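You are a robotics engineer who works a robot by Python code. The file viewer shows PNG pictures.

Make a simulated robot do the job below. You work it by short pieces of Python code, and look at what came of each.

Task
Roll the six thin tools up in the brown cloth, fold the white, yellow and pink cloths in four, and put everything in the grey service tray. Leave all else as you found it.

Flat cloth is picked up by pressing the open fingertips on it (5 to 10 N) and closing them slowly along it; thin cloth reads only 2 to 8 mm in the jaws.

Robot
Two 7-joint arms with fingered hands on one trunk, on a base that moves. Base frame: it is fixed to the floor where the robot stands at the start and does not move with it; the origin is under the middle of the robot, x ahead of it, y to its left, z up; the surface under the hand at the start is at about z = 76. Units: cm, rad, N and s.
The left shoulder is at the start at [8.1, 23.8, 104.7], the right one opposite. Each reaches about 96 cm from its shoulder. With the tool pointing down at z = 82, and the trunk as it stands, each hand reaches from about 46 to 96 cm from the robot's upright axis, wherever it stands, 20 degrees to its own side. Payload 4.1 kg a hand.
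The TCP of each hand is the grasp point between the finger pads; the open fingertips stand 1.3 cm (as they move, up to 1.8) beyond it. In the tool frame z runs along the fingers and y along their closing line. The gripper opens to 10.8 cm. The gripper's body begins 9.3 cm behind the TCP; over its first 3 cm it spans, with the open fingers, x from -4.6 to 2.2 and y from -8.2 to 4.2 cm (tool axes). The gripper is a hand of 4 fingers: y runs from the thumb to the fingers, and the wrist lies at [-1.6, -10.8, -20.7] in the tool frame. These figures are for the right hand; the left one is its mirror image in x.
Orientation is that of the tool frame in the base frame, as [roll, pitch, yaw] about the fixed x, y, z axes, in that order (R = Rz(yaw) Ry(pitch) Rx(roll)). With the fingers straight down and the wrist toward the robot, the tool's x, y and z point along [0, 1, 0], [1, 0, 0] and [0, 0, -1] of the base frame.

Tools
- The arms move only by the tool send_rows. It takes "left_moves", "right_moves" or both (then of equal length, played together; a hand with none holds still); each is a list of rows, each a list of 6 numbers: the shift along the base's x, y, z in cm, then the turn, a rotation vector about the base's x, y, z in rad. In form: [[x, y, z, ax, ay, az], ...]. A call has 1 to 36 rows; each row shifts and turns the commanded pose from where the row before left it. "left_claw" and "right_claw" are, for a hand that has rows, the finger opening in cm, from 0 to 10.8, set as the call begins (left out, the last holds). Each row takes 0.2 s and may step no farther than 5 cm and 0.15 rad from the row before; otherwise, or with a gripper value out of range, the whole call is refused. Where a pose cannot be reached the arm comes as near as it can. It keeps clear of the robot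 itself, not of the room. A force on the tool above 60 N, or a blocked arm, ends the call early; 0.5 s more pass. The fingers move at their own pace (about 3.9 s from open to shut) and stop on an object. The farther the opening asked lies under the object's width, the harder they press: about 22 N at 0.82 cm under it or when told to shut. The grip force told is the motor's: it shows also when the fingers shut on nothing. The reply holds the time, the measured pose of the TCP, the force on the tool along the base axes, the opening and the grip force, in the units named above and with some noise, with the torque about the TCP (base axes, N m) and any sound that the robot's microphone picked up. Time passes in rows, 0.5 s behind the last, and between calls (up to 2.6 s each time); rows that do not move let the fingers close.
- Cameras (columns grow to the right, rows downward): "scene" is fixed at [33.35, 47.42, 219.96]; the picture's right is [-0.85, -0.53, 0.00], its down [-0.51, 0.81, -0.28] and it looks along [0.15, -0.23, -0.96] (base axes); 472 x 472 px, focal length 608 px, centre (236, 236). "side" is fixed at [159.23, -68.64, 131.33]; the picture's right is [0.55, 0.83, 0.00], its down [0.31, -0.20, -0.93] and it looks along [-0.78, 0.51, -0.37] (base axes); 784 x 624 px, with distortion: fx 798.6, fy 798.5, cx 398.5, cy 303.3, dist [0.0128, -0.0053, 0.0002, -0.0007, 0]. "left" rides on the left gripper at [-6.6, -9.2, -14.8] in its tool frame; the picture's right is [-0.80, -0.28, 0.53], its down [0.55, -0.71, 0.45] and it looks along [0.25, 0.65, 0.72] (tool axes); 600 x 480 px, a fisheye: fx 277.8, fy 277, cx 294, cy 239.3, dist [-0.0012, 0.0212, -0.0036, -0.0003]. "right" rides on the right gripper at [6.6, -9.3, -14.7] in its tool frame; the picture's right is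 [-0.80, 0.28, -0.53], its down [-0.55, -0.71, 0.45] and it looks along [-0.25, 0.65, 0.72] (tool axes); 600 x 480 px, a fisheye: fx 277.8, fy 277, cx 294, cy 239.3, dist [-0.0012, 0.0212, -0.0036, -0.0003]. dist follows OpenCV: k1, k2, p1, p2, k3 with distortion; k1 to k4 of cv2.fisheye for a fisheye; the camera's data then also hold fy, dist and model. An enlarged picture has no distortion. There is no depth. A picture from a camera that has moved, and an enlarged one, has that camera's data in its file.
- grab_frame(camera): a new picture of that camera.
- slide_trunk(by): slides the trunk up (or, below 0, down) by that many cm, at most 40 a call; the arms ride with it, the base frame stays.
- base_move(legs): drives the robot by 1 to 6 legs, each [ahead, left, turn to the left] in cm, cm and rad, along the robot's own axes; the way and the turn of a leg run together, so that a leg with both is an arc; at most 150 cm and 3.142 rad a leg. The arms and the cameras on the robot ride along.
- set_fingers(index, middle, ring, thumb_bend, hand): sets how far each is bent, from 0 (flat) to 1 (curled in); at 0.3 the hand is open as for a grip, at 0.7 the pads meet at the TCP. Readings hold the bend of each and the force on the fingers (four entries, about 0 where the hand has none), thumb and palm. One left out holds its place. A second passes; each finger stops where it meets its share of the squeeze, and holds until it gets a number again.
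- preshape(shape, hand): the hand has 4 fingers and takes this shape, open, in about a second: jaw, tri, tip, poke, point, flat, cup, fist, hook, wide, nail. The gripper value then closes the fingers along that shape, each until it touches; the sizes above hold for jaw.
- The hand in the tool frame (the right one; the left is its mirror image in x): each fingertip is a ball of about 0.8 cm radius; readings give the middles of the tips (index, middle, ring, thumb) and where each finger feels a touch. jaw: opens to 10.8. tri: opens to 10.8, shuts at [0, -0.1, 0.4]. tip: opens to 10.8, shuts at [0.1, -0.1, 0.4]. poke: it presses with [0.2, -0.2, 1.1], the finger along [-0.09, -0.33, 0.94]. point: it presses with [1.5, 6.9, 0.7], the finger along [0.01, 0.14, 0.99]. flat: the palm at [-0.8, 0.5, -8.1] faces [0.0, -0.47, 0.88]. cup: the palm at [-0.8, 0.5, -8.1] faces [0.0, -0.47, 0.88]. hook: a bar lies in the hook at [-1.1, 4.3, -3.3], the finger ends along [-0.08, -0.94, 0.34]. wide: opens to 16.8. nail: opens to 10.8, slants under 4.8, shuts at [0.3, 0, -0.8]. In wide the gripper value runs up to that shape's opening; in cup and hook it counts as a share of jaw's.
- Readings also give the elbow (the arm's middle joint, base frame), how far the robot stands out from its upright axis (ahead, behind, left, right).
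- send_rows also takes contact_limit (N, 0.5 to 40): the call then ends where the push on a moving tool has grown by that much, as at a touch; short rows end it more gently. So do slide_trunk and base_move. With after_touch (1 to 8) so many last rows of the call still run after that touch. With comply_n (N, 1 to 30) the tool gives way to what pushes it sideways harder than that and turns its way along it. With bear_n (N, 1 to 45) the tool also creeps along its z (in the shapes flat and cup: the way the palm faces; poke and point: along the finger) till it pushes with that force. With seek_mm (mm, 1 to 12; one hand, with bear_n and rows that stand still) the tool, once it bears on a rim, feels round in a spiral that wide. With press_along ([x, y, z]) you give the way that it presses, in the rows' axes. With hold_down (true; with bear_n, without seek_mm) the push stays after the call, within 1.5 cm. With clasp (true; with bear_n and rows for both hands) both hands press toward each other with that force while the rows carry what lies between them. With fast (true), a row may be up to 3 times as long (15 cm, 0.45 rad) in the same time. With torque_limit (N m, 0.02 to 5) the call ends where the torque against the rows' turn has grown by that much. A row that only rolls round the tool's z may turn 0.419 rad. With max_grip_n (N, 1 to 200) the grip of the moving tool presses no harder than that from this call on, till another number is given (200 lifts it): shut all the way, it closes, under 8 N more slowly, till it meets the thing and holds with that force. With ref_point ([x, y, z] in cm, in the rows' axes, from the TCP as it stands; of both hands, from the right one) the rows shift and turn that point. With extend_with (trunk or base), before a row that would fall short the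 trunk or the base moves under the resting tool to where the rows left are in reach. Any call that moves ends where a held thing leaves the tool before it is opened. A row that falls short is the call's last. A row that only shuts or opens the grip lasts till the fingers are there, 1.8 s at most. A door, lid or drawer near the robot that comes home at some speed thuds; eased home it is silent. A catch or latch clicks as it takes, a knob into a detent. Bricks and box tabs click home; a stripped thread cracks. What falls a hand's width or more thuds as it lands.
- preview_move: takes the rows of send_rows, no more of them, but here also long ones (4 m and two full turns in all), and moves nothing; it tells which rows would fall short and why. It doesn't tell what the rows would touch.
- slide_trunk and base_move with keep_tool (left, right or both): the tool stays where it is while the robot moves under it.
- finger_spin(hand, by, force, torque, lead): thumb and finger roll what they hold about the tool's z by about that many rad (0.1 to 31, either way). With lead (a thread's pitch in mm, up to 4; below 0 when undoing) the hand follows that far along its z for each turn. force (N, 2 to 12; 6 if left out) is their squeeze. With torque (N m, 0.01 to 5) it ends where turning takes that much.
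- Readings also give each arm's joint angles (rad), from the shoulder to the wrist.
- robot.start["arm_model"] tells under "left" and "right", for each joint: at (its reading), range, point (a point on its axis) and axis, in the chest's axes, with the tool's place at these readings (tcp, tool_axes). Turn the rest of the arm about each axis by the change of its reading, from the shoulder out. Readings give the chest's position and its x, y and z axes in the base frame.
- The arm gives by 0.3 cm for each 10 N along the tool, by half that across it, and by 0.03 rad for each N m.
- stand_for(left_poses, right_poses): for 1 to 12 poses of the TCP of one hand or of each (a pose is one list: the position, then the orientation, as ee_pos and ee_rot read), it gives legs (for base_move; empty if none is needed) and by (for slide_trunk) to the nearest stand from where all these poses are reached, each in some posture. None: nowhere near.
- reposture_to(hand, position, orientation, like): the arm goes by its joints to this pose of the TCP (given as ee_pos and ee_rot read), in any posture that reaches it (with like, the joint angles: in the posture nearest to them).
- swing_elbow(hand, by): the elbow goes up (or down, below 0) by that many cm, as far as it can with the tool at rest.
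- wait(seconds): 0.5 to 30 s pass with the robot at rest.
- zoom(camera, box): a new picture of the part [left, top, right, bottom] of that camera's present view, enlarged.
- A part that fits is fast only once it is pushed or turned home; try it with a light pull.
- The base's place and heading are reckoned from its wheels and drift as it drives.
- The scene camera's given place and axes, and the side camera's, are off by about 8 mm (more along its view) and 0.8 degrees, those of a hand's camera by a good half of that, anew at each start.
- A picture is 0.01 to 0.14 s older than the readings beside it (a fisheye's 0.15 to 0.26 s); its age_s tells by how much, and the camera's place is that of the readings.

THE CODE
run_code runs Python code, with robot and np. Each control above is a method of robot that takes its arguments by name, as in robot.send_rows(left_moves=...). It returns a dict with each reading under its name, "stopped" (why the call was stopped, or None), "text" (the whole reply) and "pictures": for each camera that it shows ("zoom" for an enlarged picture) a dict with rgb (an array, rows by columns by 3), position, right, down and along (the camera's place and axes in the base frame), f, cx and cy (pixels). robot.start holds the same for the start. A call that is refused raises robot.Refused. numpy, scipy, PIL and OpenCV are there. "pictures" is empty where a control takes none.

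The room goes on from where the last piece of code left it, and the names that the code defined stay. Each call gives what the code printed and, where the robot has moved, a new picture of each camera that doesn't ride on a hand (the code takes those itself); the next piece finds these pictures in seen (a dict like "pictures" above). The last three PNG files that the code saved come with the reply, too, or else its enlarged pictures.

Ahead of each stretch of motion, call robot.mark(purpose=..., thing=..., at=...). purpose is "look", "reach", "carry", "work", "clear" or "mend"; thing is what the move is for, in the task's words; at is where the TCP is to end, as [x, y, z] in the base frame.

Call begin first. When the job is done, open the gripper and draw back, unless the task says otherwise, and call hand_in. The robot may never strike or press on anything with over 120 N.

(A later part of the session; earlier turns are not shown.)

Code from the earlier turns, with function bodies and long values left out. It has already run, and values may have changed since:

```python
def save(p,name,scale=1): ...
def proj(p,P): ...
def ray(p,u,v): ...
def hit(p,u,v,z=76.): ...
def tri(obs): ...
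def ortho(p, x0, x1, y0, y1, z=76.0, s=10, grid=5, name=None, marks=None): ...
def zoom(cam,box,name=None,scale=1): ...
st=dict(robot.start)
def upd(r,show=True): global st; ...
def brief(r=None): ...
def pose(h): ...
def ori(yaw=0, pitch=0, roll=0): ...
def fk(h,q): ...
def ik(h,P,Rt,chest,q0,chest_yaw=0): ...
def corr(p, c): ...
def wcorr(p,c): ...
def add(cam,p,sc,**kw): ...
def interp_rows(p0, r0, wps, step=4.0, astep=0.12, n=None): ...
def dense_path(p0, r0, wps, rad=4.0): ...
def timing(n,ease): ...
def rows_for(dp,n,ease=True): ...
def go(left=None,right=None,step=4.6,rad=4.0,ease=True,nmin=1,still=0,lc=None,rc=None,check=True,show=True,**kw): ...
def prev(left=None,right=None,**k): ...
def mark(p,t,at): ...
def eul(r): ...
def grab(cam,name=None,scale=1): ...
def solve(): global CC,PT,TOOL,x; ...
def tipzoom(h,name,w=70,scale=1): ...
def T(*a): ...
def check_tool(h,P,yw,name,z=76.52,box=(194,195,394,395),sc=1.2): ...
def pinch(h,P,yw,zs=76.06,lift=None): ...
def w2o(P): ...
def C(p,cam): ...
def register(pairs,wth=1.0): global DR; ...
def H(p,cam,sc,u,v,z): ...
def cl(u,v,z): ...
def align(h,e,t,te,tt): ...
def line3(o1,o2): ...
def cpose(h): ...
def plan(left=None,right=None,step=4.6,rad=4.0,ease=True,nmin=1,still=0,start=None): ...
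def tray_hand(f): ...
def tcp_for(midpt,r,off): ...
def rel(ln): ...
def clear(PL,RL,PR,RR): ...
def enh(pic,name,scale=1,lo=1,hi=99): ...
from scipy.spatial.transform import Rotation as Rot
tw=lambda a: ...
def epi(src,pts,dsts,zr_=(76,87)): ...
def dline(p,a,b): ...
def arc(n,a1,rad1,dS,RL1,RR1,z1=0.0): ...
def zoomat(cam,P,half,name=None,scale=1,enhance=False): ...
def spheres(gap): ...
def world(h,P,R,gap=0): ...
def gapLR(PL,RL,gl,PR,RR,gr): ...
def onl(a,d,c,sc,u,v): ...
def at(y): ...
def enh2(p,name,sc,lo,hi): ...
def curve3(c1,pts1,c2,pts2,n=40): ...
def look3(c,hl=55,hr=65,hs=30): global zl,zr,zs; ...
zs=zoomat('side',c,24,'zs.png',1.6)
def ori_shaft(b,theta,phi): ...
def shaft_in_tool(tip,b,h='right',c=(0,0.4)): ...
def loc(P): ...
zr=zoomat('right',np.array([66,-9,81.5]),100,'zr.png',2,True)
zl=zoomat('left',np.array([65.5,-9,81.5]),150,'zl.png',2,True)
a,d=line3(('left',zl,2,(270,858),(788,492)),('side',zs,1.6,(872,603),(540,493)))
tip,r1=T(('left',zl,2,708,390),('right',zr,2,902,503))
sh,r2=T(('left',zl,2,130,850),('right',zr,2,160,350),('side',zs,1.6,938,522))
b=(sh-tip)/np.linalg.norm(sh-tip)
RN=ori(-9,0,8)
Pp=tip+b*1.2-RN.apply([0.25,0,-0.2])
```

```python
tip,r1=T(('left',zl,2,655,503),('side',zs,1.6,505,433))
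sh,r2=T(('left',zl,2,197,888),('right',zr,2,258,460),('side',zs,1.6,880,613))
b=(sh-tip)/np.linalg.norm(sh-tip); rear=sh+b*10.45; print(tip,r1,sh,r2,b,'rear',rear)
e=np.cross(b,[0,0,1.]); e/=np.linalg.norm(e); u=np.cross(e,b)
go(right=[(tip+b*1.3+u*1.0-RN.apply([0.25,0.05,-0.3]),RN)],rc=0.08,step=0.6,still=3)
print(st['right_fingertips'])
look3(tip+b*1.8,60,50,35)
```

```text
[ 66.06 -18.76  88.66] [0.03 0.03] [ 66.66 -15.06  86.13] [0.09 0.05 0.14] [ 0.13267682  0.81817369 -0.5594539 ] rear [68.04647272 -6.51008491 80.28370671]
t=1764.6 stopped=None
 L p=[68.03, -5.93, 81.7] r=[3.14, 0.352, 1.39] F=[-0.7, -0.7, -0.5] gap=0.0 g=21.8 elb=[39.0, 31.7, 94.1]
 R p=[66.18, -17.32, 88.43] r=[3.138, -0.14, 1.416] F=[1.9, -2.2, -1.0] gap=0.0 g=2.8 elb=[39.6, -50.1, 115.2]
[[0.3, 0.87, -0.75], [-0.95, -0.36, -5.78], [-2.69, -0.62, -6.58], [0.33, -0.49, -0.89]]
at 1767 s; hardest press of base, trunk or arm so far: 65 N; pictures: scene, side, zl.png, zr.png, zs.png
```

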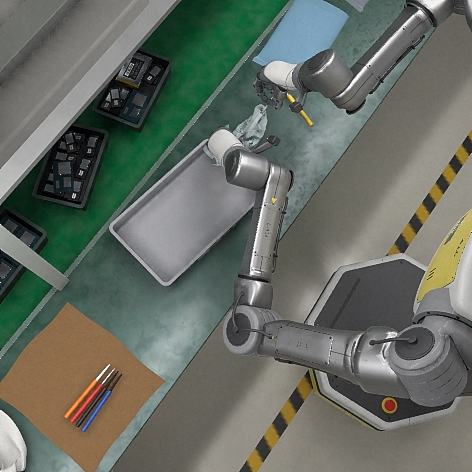

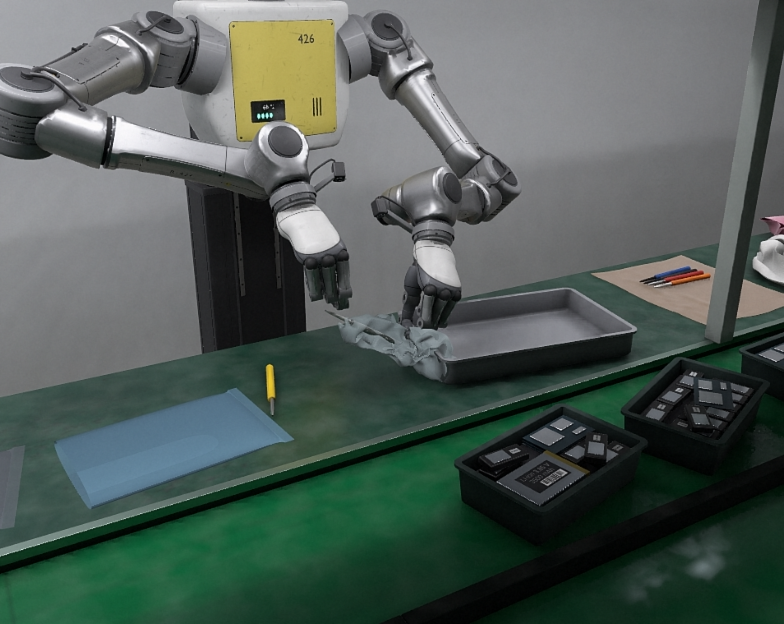

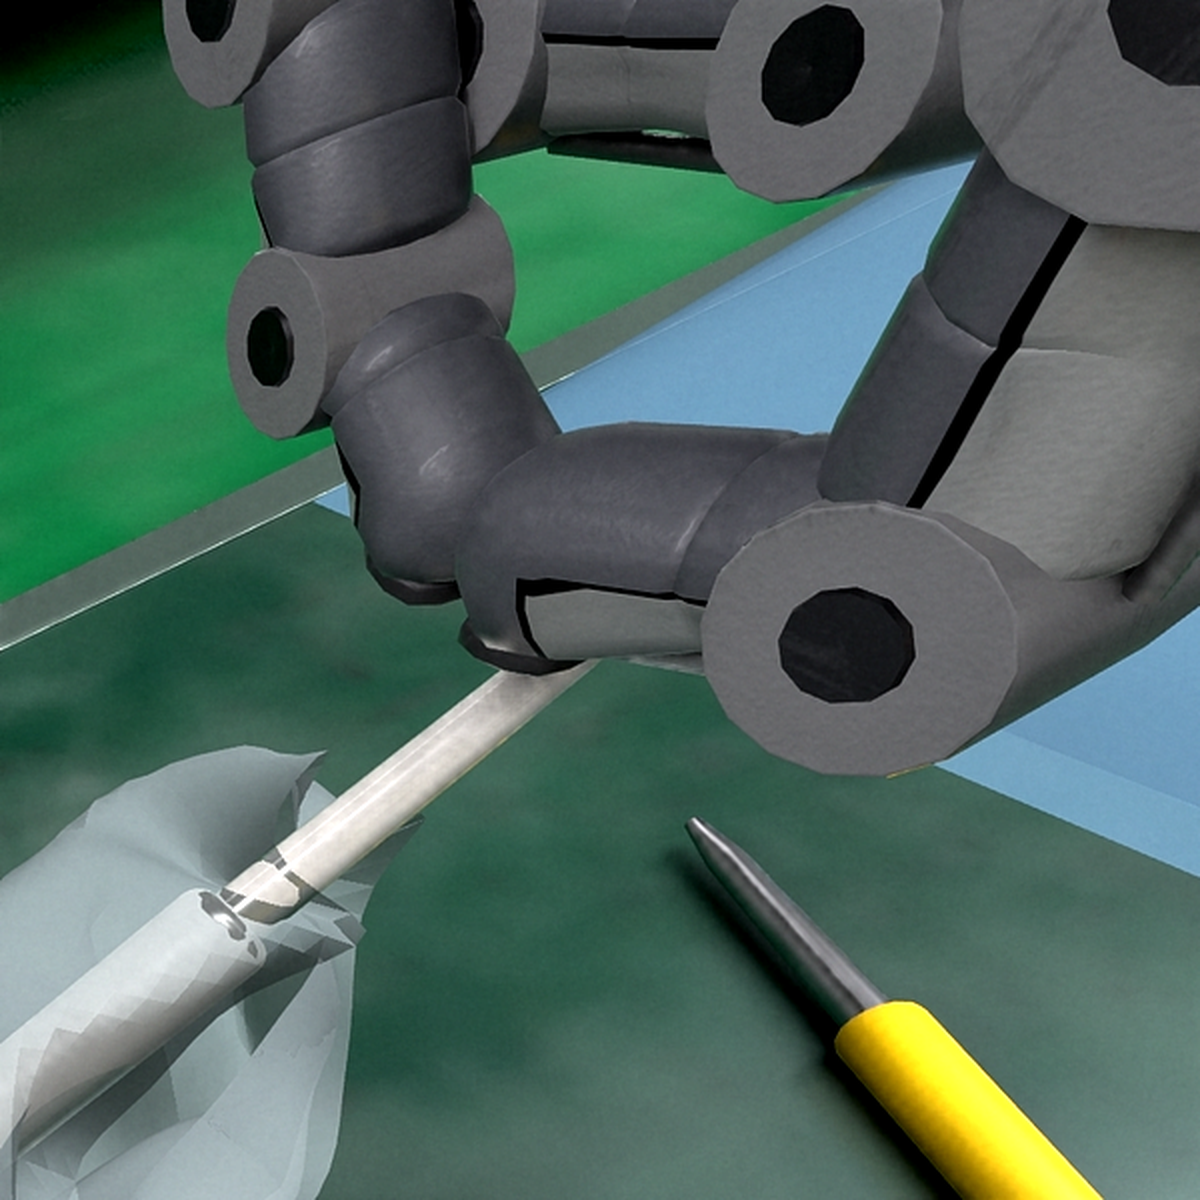

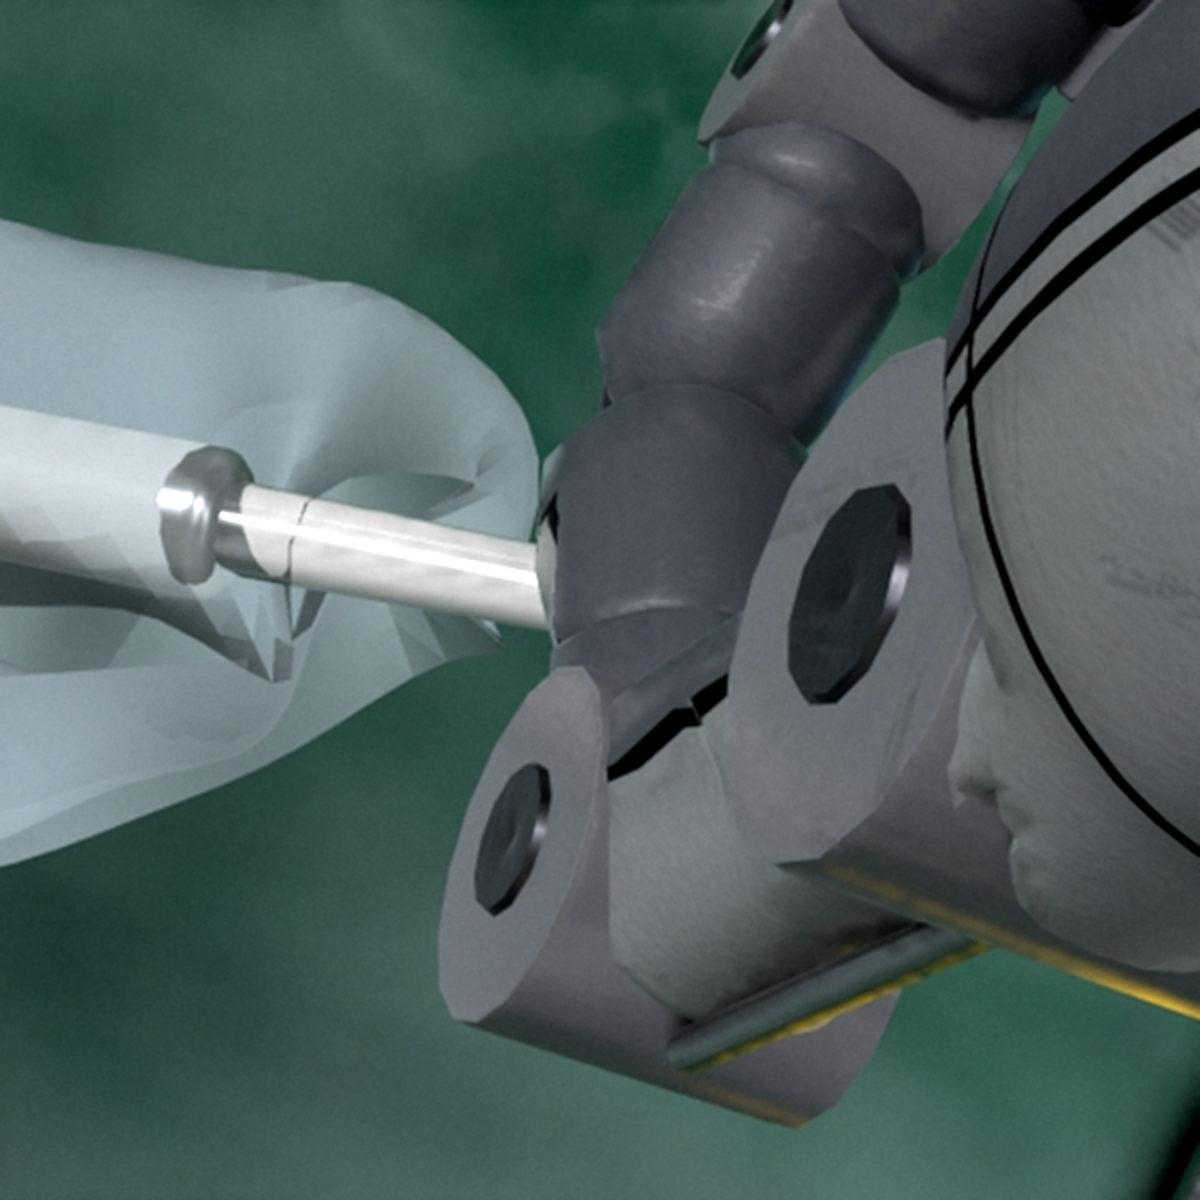

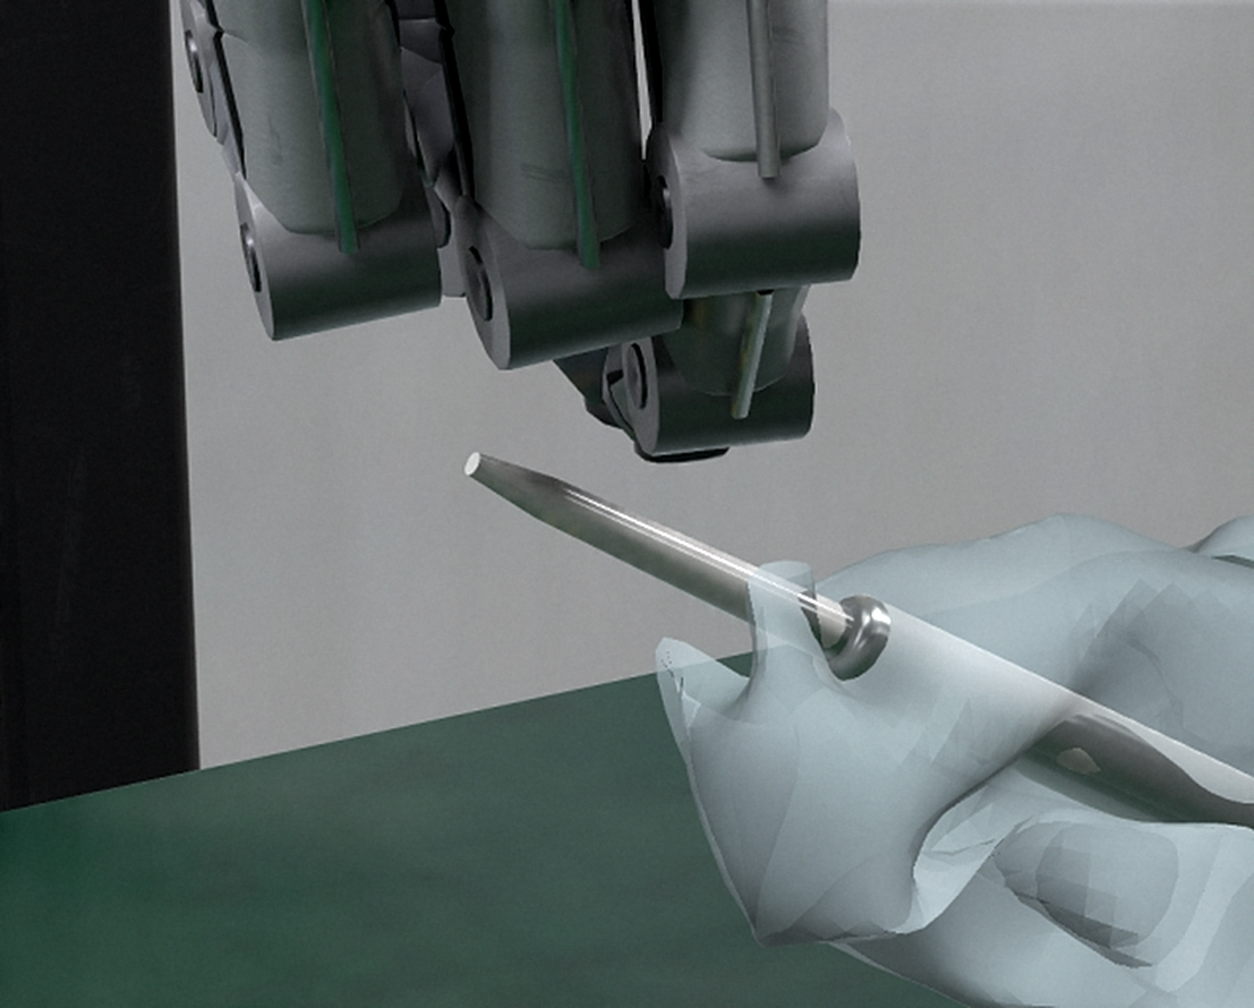

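```python
sh,r2=T(('left',zl,2,230,918),('right',zr,2,225,520),('side',zs,1.6,855,637))
a,d=line3(('left',zl,2,(300,868),(550,675)),('side',zs,1.6,(855,637),(473,465)))
b=d*np.sign(d[1])
tip=np.array(onl(a,d,C(zs,'side'),1.6,473,465)).reshape(-1)[:3]
rear=sh+b*10.45; print(tip,sh,r2,b,'rear',rear)
s,cen=shaft_in_tool(tip,b,c=(0.3,-0.15))
e=np.cross(b,[0,0,1.]); e/=np.linalg.norm(e); u=np.cross(e,b)
Q=tip+b*1.35; SPt=np.array([0.3,0.19,-0.15])
way=[(Q+u*0.6-RN.apply(SPt),RN)]
for dg in (0,5,10):
    Rr=Rot.from_rotvec(e*np.radians(dg))
    Qd=rear+Rr.apply(Q-rear); Rd=Rr*RN
    way.append((Qd-Rd.apply(SPt),Rd))
print([w[0].round(2) for w in way])
mark('mend','silver tool',way[-1][0])
go(right=way,step=0.4,rad=0.05,still=1)
print(st['right_finger forces'],st['right_fingertips'],st['right_touch'])
look3(way[-1][0],60,50,35)
```

```text
plane angle 69.0
[ 65.89683116 -18.85772419  88.27290086] [ 66.66 -15.18  85.92] [0.13 0.02 0.14] [ 0.15106076  0.83437958 -0.53008618] rear [68.23858499 -6.46073335 80.38059944]
station 1.38 centre [-0.52 -0.02  0.82] perp -1.27 bt [0.77 0.02 0.64]
[array([ 65.93, -17.66,  87.88]), array([ 65.87, -17.97,  87.37]), array([ 65.77, -18.53,  86.32]), array([ 65.69, -18.99,  85.22])]
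t=1771.9 stopped=None
 L p=[68.03, -5.94, 81.69] r=[3.14, 0.352, 1.39] F=[-0.9, -1.0, -0.4] gap=0.0 g=21.8 elb=[39.0, 31.7, 94.1]
 R p=[65.73, -18.99, 85.2] r=[3.134, -0.314, 1.418] F=[2.0, -1.7, -1.5] gap=0.0 g=5.1 elb=[35.7, -53.0, 112.7]
[0.0, 0.0, 0.0, 0.0, 0.0, 0.1] [[0.25, 0.7, -0.68], [-0.89, -0.25, -6.2], [-2.72, -0.52, -6.97], [0.33, -0.49, -0.89]] [[0.34, 0.34, -0.18], None, None, [0.17, 0.05, -0.23]]
at 1775 s; hardest press of base, trunk or arm so far: 65 N; pictures: scene, side, zl.png, zr.png, zs.png
```

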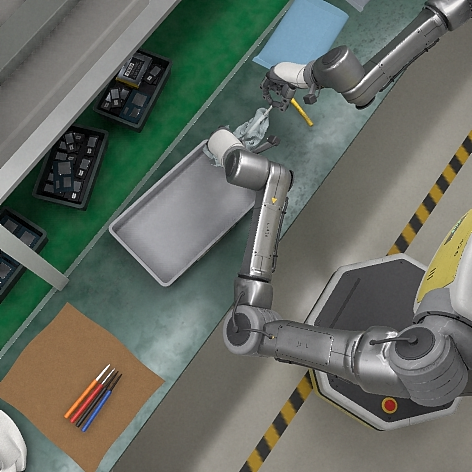

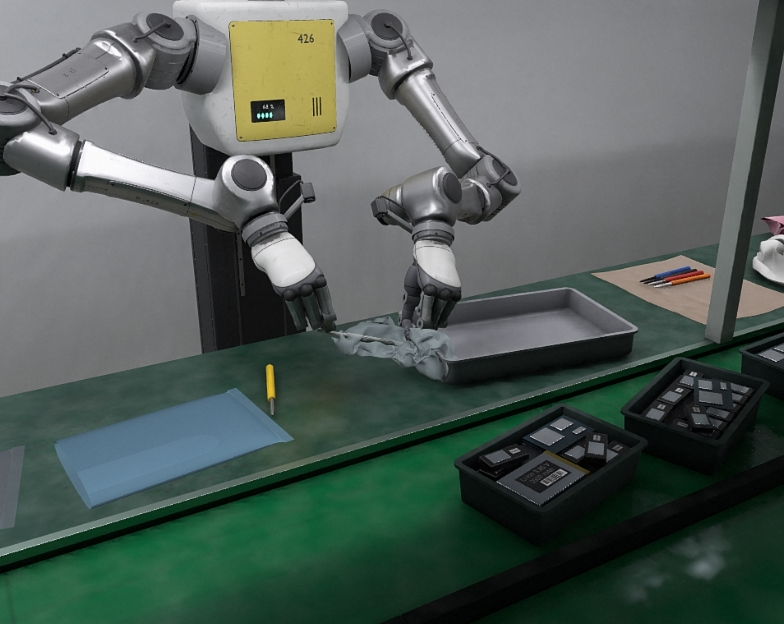

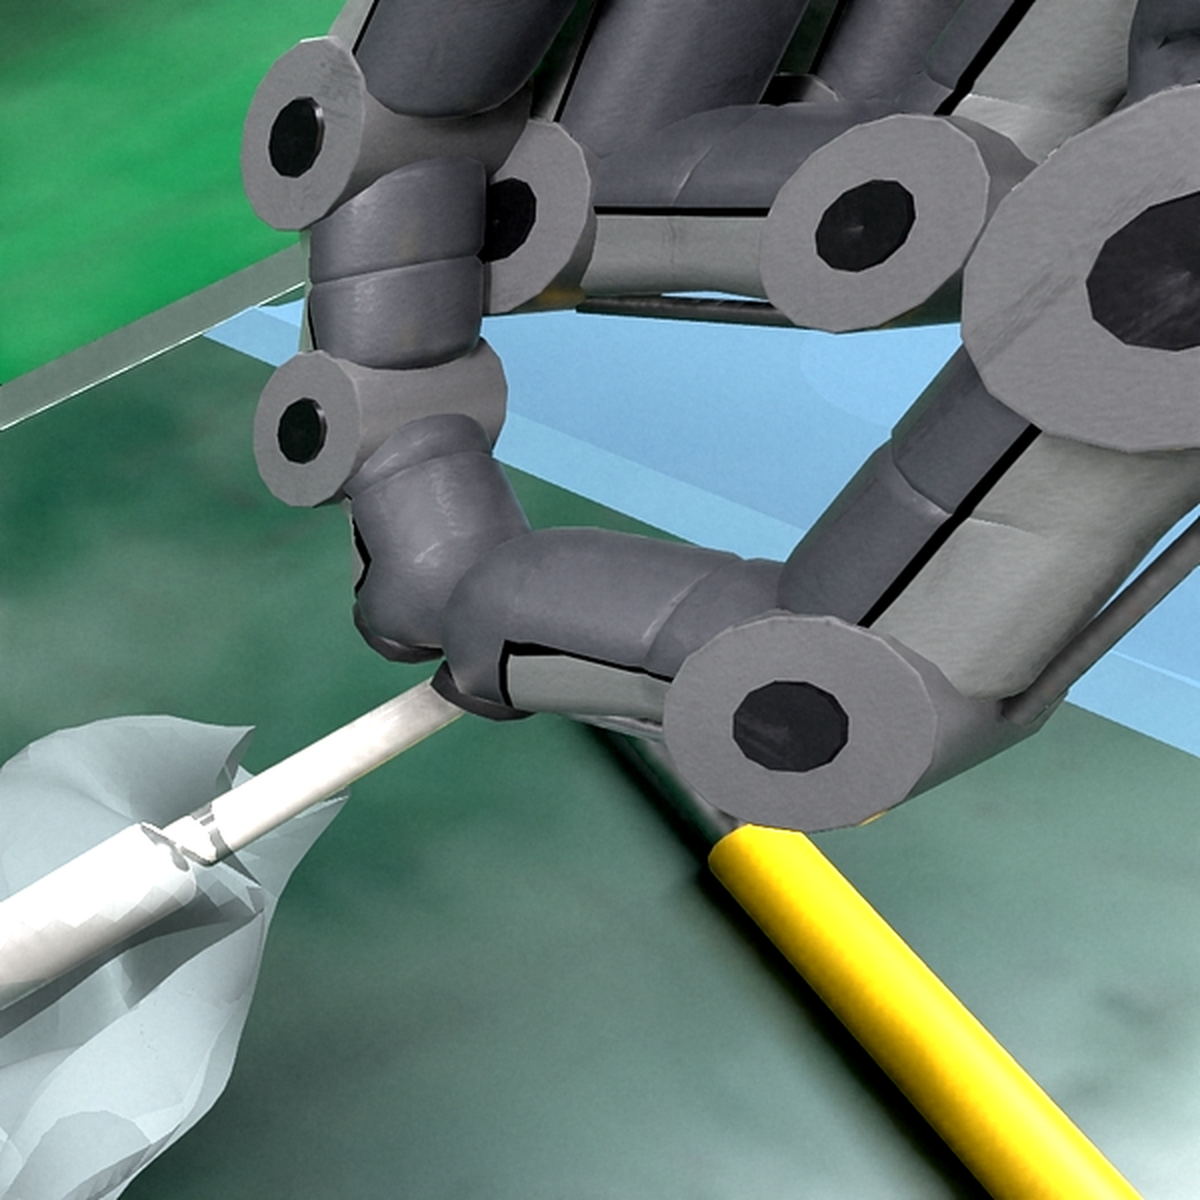

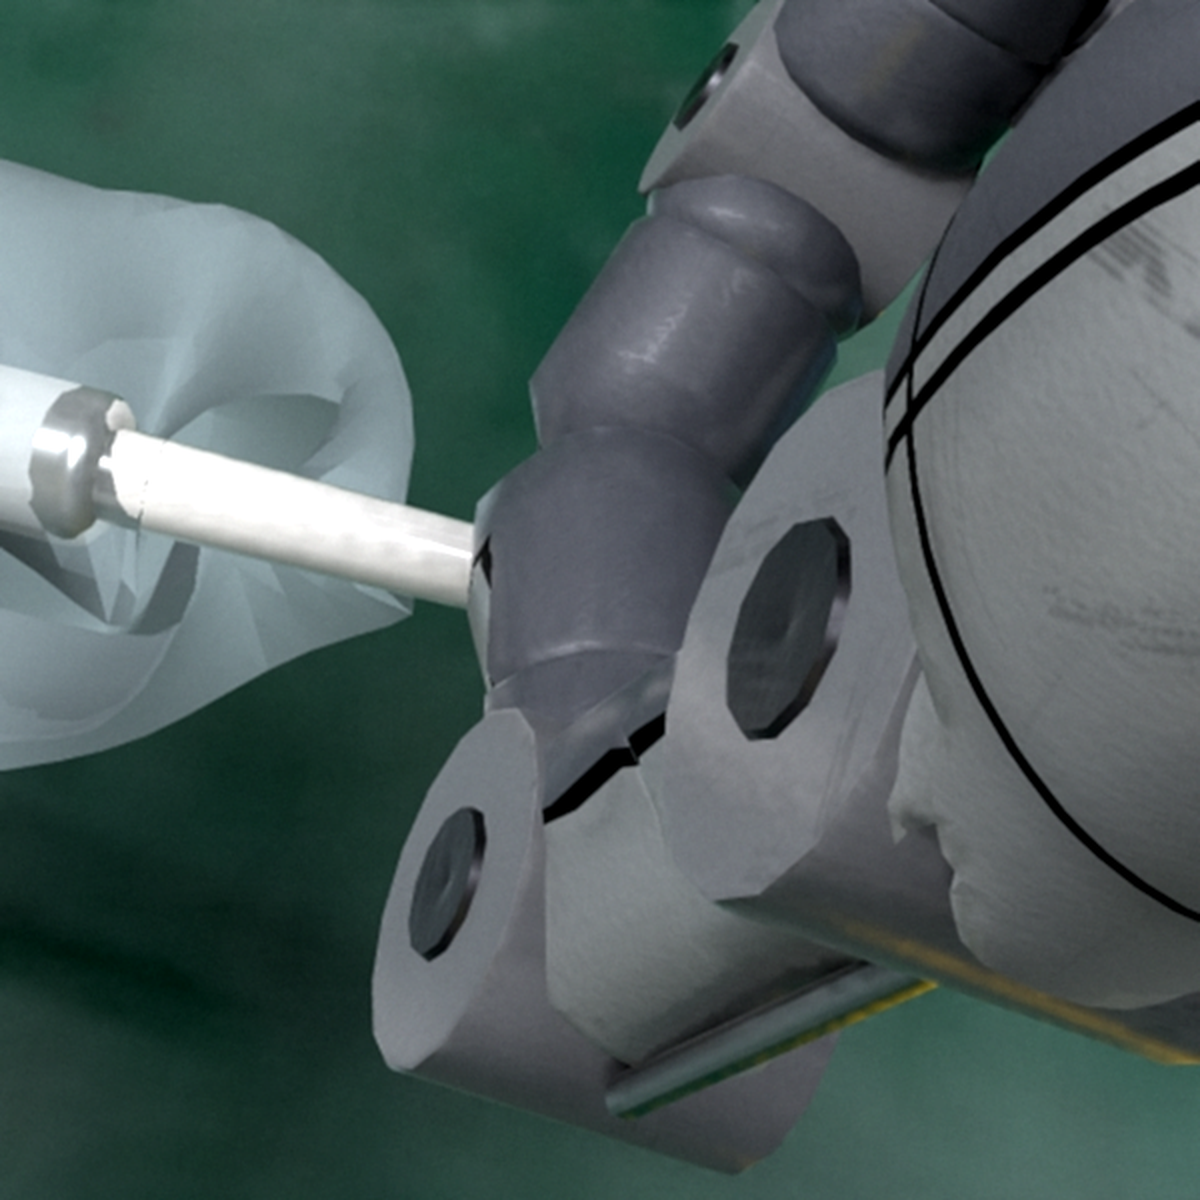

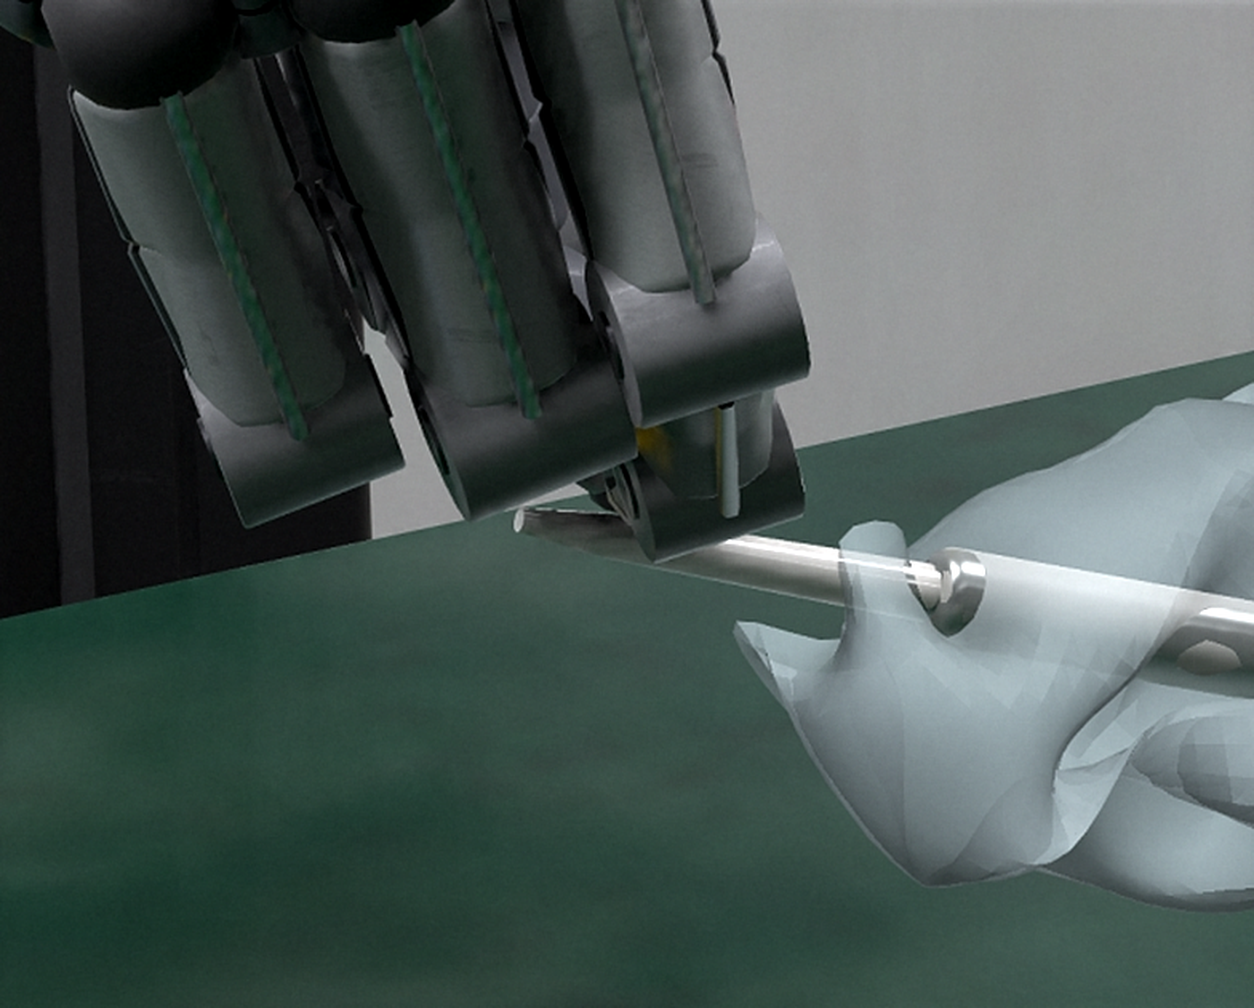

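```python
Pc,Rc=cpose('right')
go(right=[(Pc+Rc.apply([0,-0.05,0.35]),Rc)],rc=0.45,step=0.12,still=1)
print(st['right_finger forces'],st['right_fingertips'],st['right_touch'])
go(right=[cpose('right')],rc=0,still=6,max_grip_n=10)
print(st['right_finger forces'],st['right_fingertips'],st['right_touch'])
look3(Pc,60,50,35)
```

```text
t=1778.8 stopped=None
 L p=[68.03, -5.92, 81.69] r=[3.14, 0.352, 1.39] F=[-0.8, -0.4, -0.4] gap=0.0 g=21.9 elb=[39.0, 31.7, 94.1]
 R p=[65.77, -18.92, 84.91] r=[3.134, -0.314, 1.418] F=[1.6, -2.0, -0.9] gap=0.79 g=0.0 elb=[35.7, -52.9, 112.5]
[0.1, 0.0, 0.1, 0.0, 0.0, 0.0] [[0.32, 1.14, -0.68], [-1.04, -0.36, -5.09], [-2.73, -0.76, -6.04], [0.2, -1.18, -0.9]] [[0.34, 0.34, -0.18], None, None, [0.17, 0.05, -0.23]]
t=1780.9 stopped=None
 L p=[68.03, -5.93, 81.69] r=[3.14, 0.352, 1.39] F=[-1.1, -0.4, -0.5] gap=0.0 g=21.8 elb=[39.0, 31.7, 94.1]
 R p=[65.73, -18.89, 84.88] r=[3.134, -0.314, 1.418] F=[2.0, -1.7, -0.5] gap=0.0 g=2.6 elb=[35.7, -52.9, 112.5]
[0.0, 0.0, 0.0, 0.0, 0.0, 0.0] [[0.3, 0.83, -0.67], [-1.02, -0.42, -5.7], [-2.73, -0.75, -6.57], [0.35, -0.54, -0.94]] [[0.34, 0.34, -0.18], None, None, [0.17, 0.05, -0.23]]
at 1784 s; hardest press of base, trunk or arm so far: 65 N; pictures: scene, side, zl.png, zr.png, zs.png
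```

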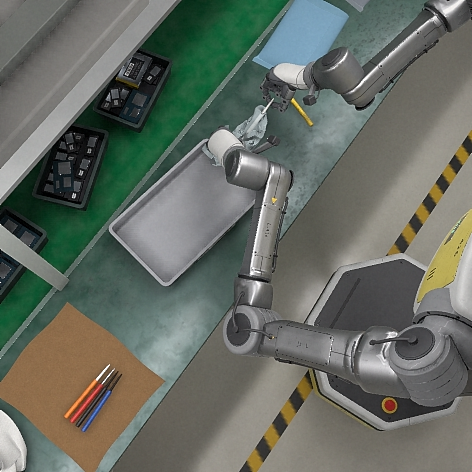

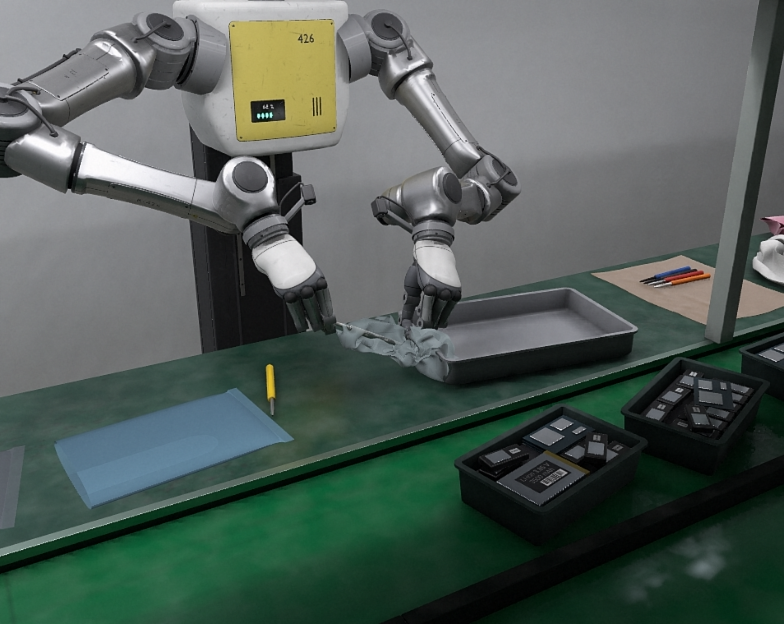

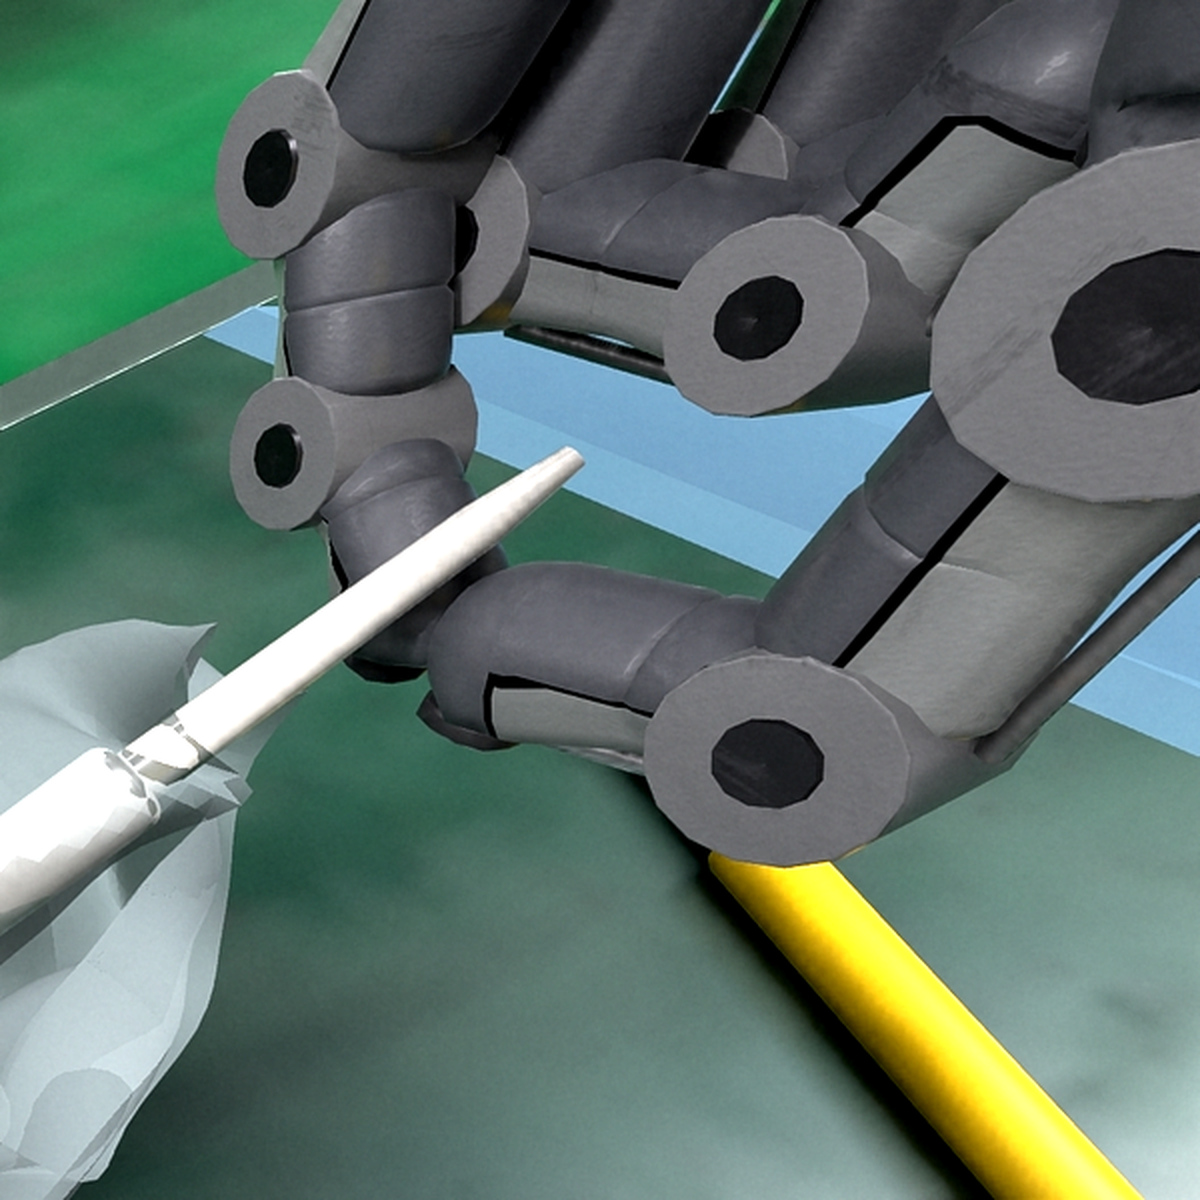

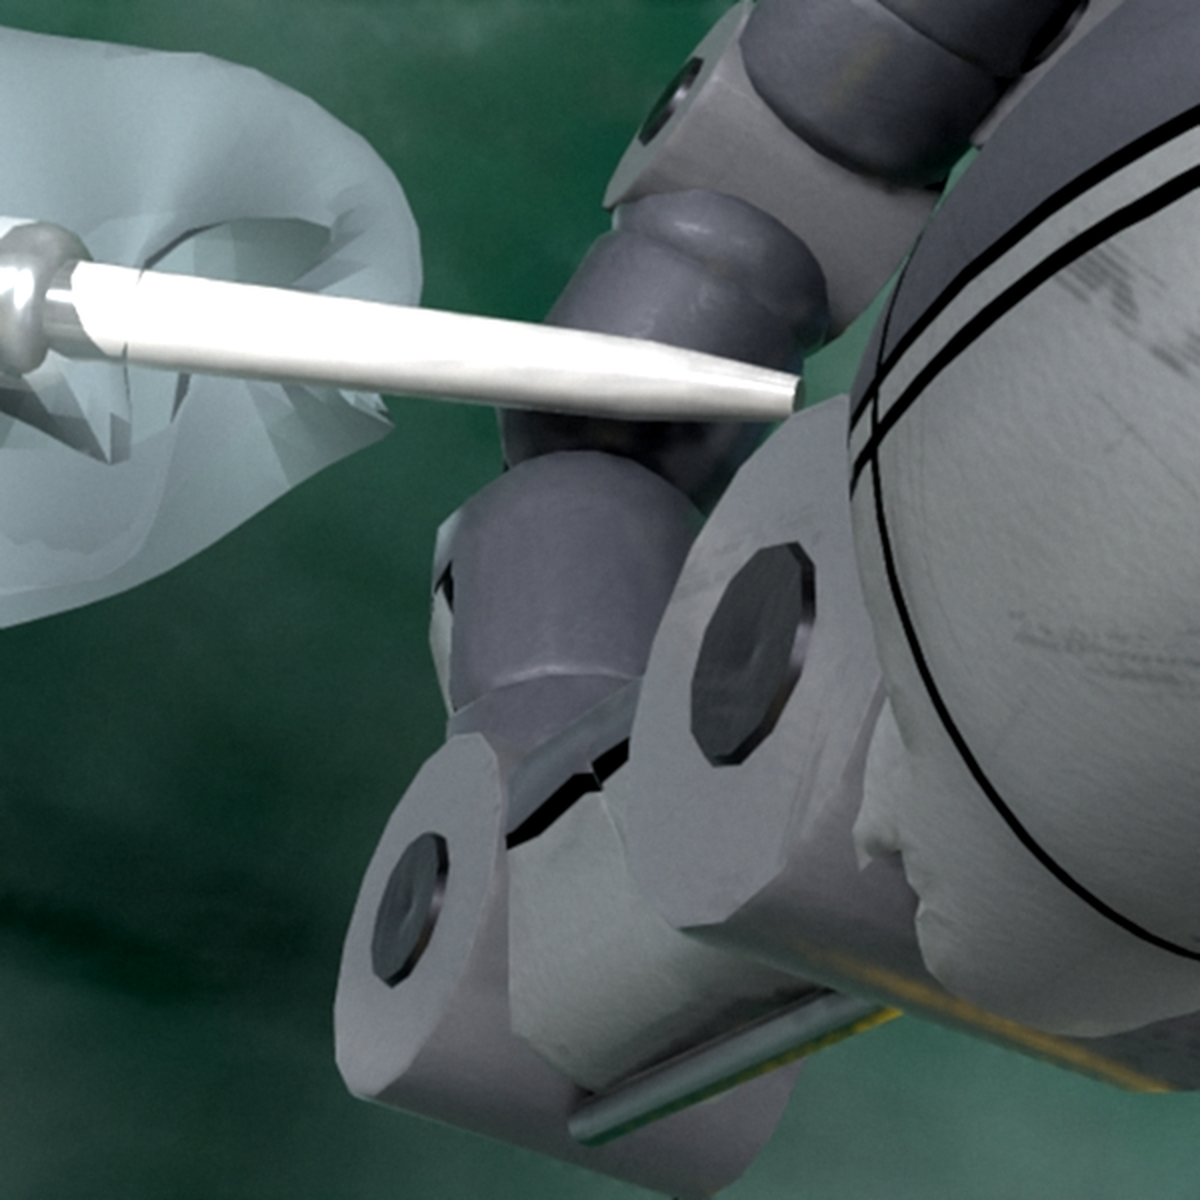

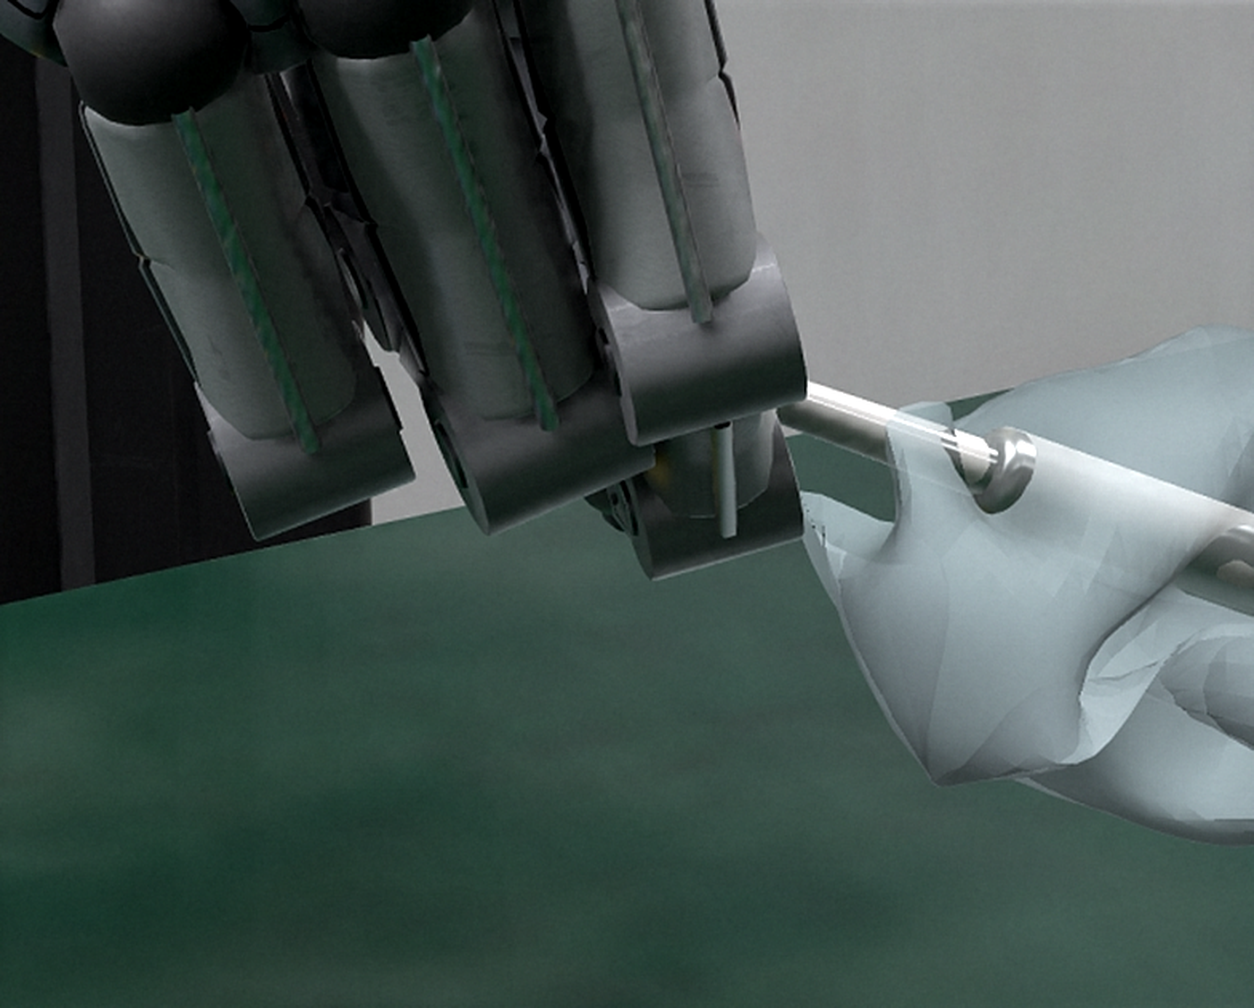

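```python
import time,datetime
print({k:v for k,v in st.items() if k not in ('pictures','text')})
s1=grab('side','a.png',1.5); s2=grab('left','b.png',1.6); s3=grab('right','c.png',1.6)
```

```text
{'stopped': None, 't': 1780.9, 'left_ee_pos': [68.03, -5.93, 81.69], 'left_ee_rot': [3.14, 0.352, 1.39], 'left_wrist_force': [-1.1, -0.4, -0.5], 'left_torque': [-0.11, -0.22, 0.01], 'left_finger_gap': 0.0, 'left_grasp_force': 21.8, 'left_shape': 'nail', 'left_bend': [0.73, 1.0, 1.0, 0.25], 'left_finger forces': [0.0, 0.0, 0.0, 0.0, 0.1, 0.1], 'left_fingertips': [[-0.37, 0.54, -0.44], [0.93, -0.15, -6.42], [2.78, -0.4, -7.08], [-0.22, -0.85, -0.96]], 'left_joint angles': [0.757, 0.349, -0.97, 1.702, 0.417, -1.155, 1.187], 'left_elbow': [39.0, 31.7, 94.1], 'right_ee_pos': [65.73, -18.89, 84.88], 'right_ee_rot': [3.134, -0.314, 1.418], 'right_wrist_force': [2.0, -1.7, -0.5], 'right_torque': [0.38, 0.15, 0.19], 'right_finger_gap': 0.0, 'right_grasp_force': 2.6, 'right_shape': 'nail', 'right_bend': [0.73, 0.97, 0.99, 0.29], 'right_finger forces': [0.0, 0.0, 0.0, 0.0, 0.0, 0.0], 'right_fingertips': [[0.3, 0.83, -0.67], [-1.02, -0.42, -5.7], [-2.73, -0.75, -6.57], [0.35, -0.54, -0.94]], 'right_joint angles': [0.937, 1.138, -1.412, 2.103, 0.391, -0.949, 1.873], 'right_elbow': [35.7, -52.9, 112.5], 'trunk travel left (down, up)': [-69.9, 24.1], 'robot x, y, heading': [3.25, 0.08, 0.015], 'stands out': [70.0, 29.0, 38.0, 61.0], 'chest position': [3.8, 0.1, 119.22], 'chest axes': [[0.9999, 0.0154, -0.0042], [-0.0153, 0.9999, 0.0012], [0.0042, -0.0011, 1.0]], 'arm_model': {'left': {'at': [0.5222, 1.03166, -0.10193, 2.42042, 0.97616, -1.84481, 0.90268], 'range': [[-1.15192, 2.96706], [-0.40143, 2.56563], [-2.56563, 2.56563], [0.03491, 2.51327], [-2.86234, 2.86234], [-2.00713, 2.00713], [-3.00197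, 3.00197]], 'point': [[6.59, 16.53, 0.06], [7.68, 23.81, 0.35], [11.96, 33.33, -4.44], [24.77, 54.91, -14.36], [30.95, 48.17, -8.19], [41.98, 35.25, 7.86], [45.32, 35.26, 3.49]], 'axis': [[0.0012, -0.9552, -0.2958], [0.8648, -0.1476, 0.4799], [-0.3728, -0.829, 0.4169], [0.2466, -0.5216, -0.8168], [-0.3107, 0.7557, -0.5765], [-0.6222, -0.6202, -0.4777], [-0.6077, -0.0021, 0.7942]], 'slides': [False, False, False, False, False, False, False], 'tcp': [52.96, 33.68, -12.76], 'tool_axes': [[-0.002, 1.0, 0.0011], [1.0, 0.002, 0.0073], [0.0073, 0.0011, -1.0]]}, 'right': {'at': [1.37968, 1.12347, -0.87511, 1.6708, -1.91899, 1.47341, -2.32722], 'range': [[-1.15192, 2.96706], [-0.40143, 2.56563], [-2.56563, 2.56563], [0.03491, 2.51327], [-2.86234, 2.86234], [-2.00713, 2.00713], [-3.00197, 3.00197]], 'point': [[6.59, -16.6, 0.05], [8.72, -23.44, 1.74], [16.38, -31.93, 2.84], [36.38, -49.67, 6.51], [45.06, -44.15, 10.47], [54.83, -23.44, 15.15], [58.16, -23.44, 10.77]], 'axis': [[-0.0011, -0.9554, 0.2952], [-0.1862, -0.2898, -0.9388], [0.6669, -0.7389, 0.0958], [-0.3195, -0.1674, 0.9327], [0.6032, 0.7232, 0.3364], [-0.5779, 0.687, -0.4405], [0.6057, -0.0007, -0.7957]], 'slides': [False, False, False, False, False, False, False], 'tcp': [65.76, -21.83, -5.49], 'tool_axes': [[0.0011, 1.0, 0.0], [1.0, -0.0011, 0.0049], [0.0049, 0.0, -1.0]]}}, "left joints allow a turn about the tool's z of": [0.873, -2.443], "right joints allow a turn about the tool's z of": [1.745, -6.283], 'left_mean force': [-0.86, -0.44, -0.52], 'right_mean force': [1.9, -1.77, -0.62], 'right_touch': [[0.34, 0.34, -0.18], None, None, [0.17, 0.05, -0.23]], 'left_touch': [[0.15, 0.37, 0.21], None, None, None], 'stopped in row 5 (right hand)': "the force on the tool changed by as much as was asked; the commanded pose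 now lies on the row's line, as far along as the tool got", 'left_still pressing with': 14, 'stopped in row 13 (right hand)': 'the held thing left the tool; the commanded pose is now the measured one', 'stopped in row 8 (left hand)': "the force on the tool changed by as much as was asked; the commanded pose now lies on the row's line, as far along as the tool got", 'stopped in row 4 (left hand)': 'the held thing left the tool; the commanded pose is now the measured one', 'the right forearm leant on something, up to 66 N': '', 'hardest press of base, trunk or arm so far': '65 N', 'stops so far': 1, 'stopped in row 10 (right hand)': 'the arm was blocked (forearm on something outside); the commanded pose is now the measured one', 'stopped in row 32 (left hand)': "the force on the tool changed by as much as was asked; the commanded pose now lies on the row's line, as far along as the tool got", 'right_still pressing with': 32, 'stopped in row 14 (left hand)': "the force on the tool changed by as much as was asked; the commanded pose now lies on the row's line, as far along as the tool got", 'stopped in row 6 (right hand)': 'the held thing left the tool; the commanded pose is now the measured one', 'stopped in row 7 (left hand)': "the force on the tool changed by as much as was asked; the commanded pose now lies on the row's line, as far along as the tool got", 'stopped in row 6 (left hand)': 'the held thing left the tool; the commanded pose is now the measured one', 'stopped in row 8 (right hand)': 'the held thing left the tool; the commanded pose is now the measured one', 'right hand out of reach, approached as far as the arm can': 'row 2 (row 2: joint 3 at its end (1 is at the shoulder); short by 0.5 cm and 0.0 rad)', 'stopped in row 1 (right hand)': 'the held thing left the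 tool; the commanded pose is now the measured one'}
at 1788 s; hardest press of base, trunk or arm so far: 65 N; pictures: a.png, b.png, c.png
```

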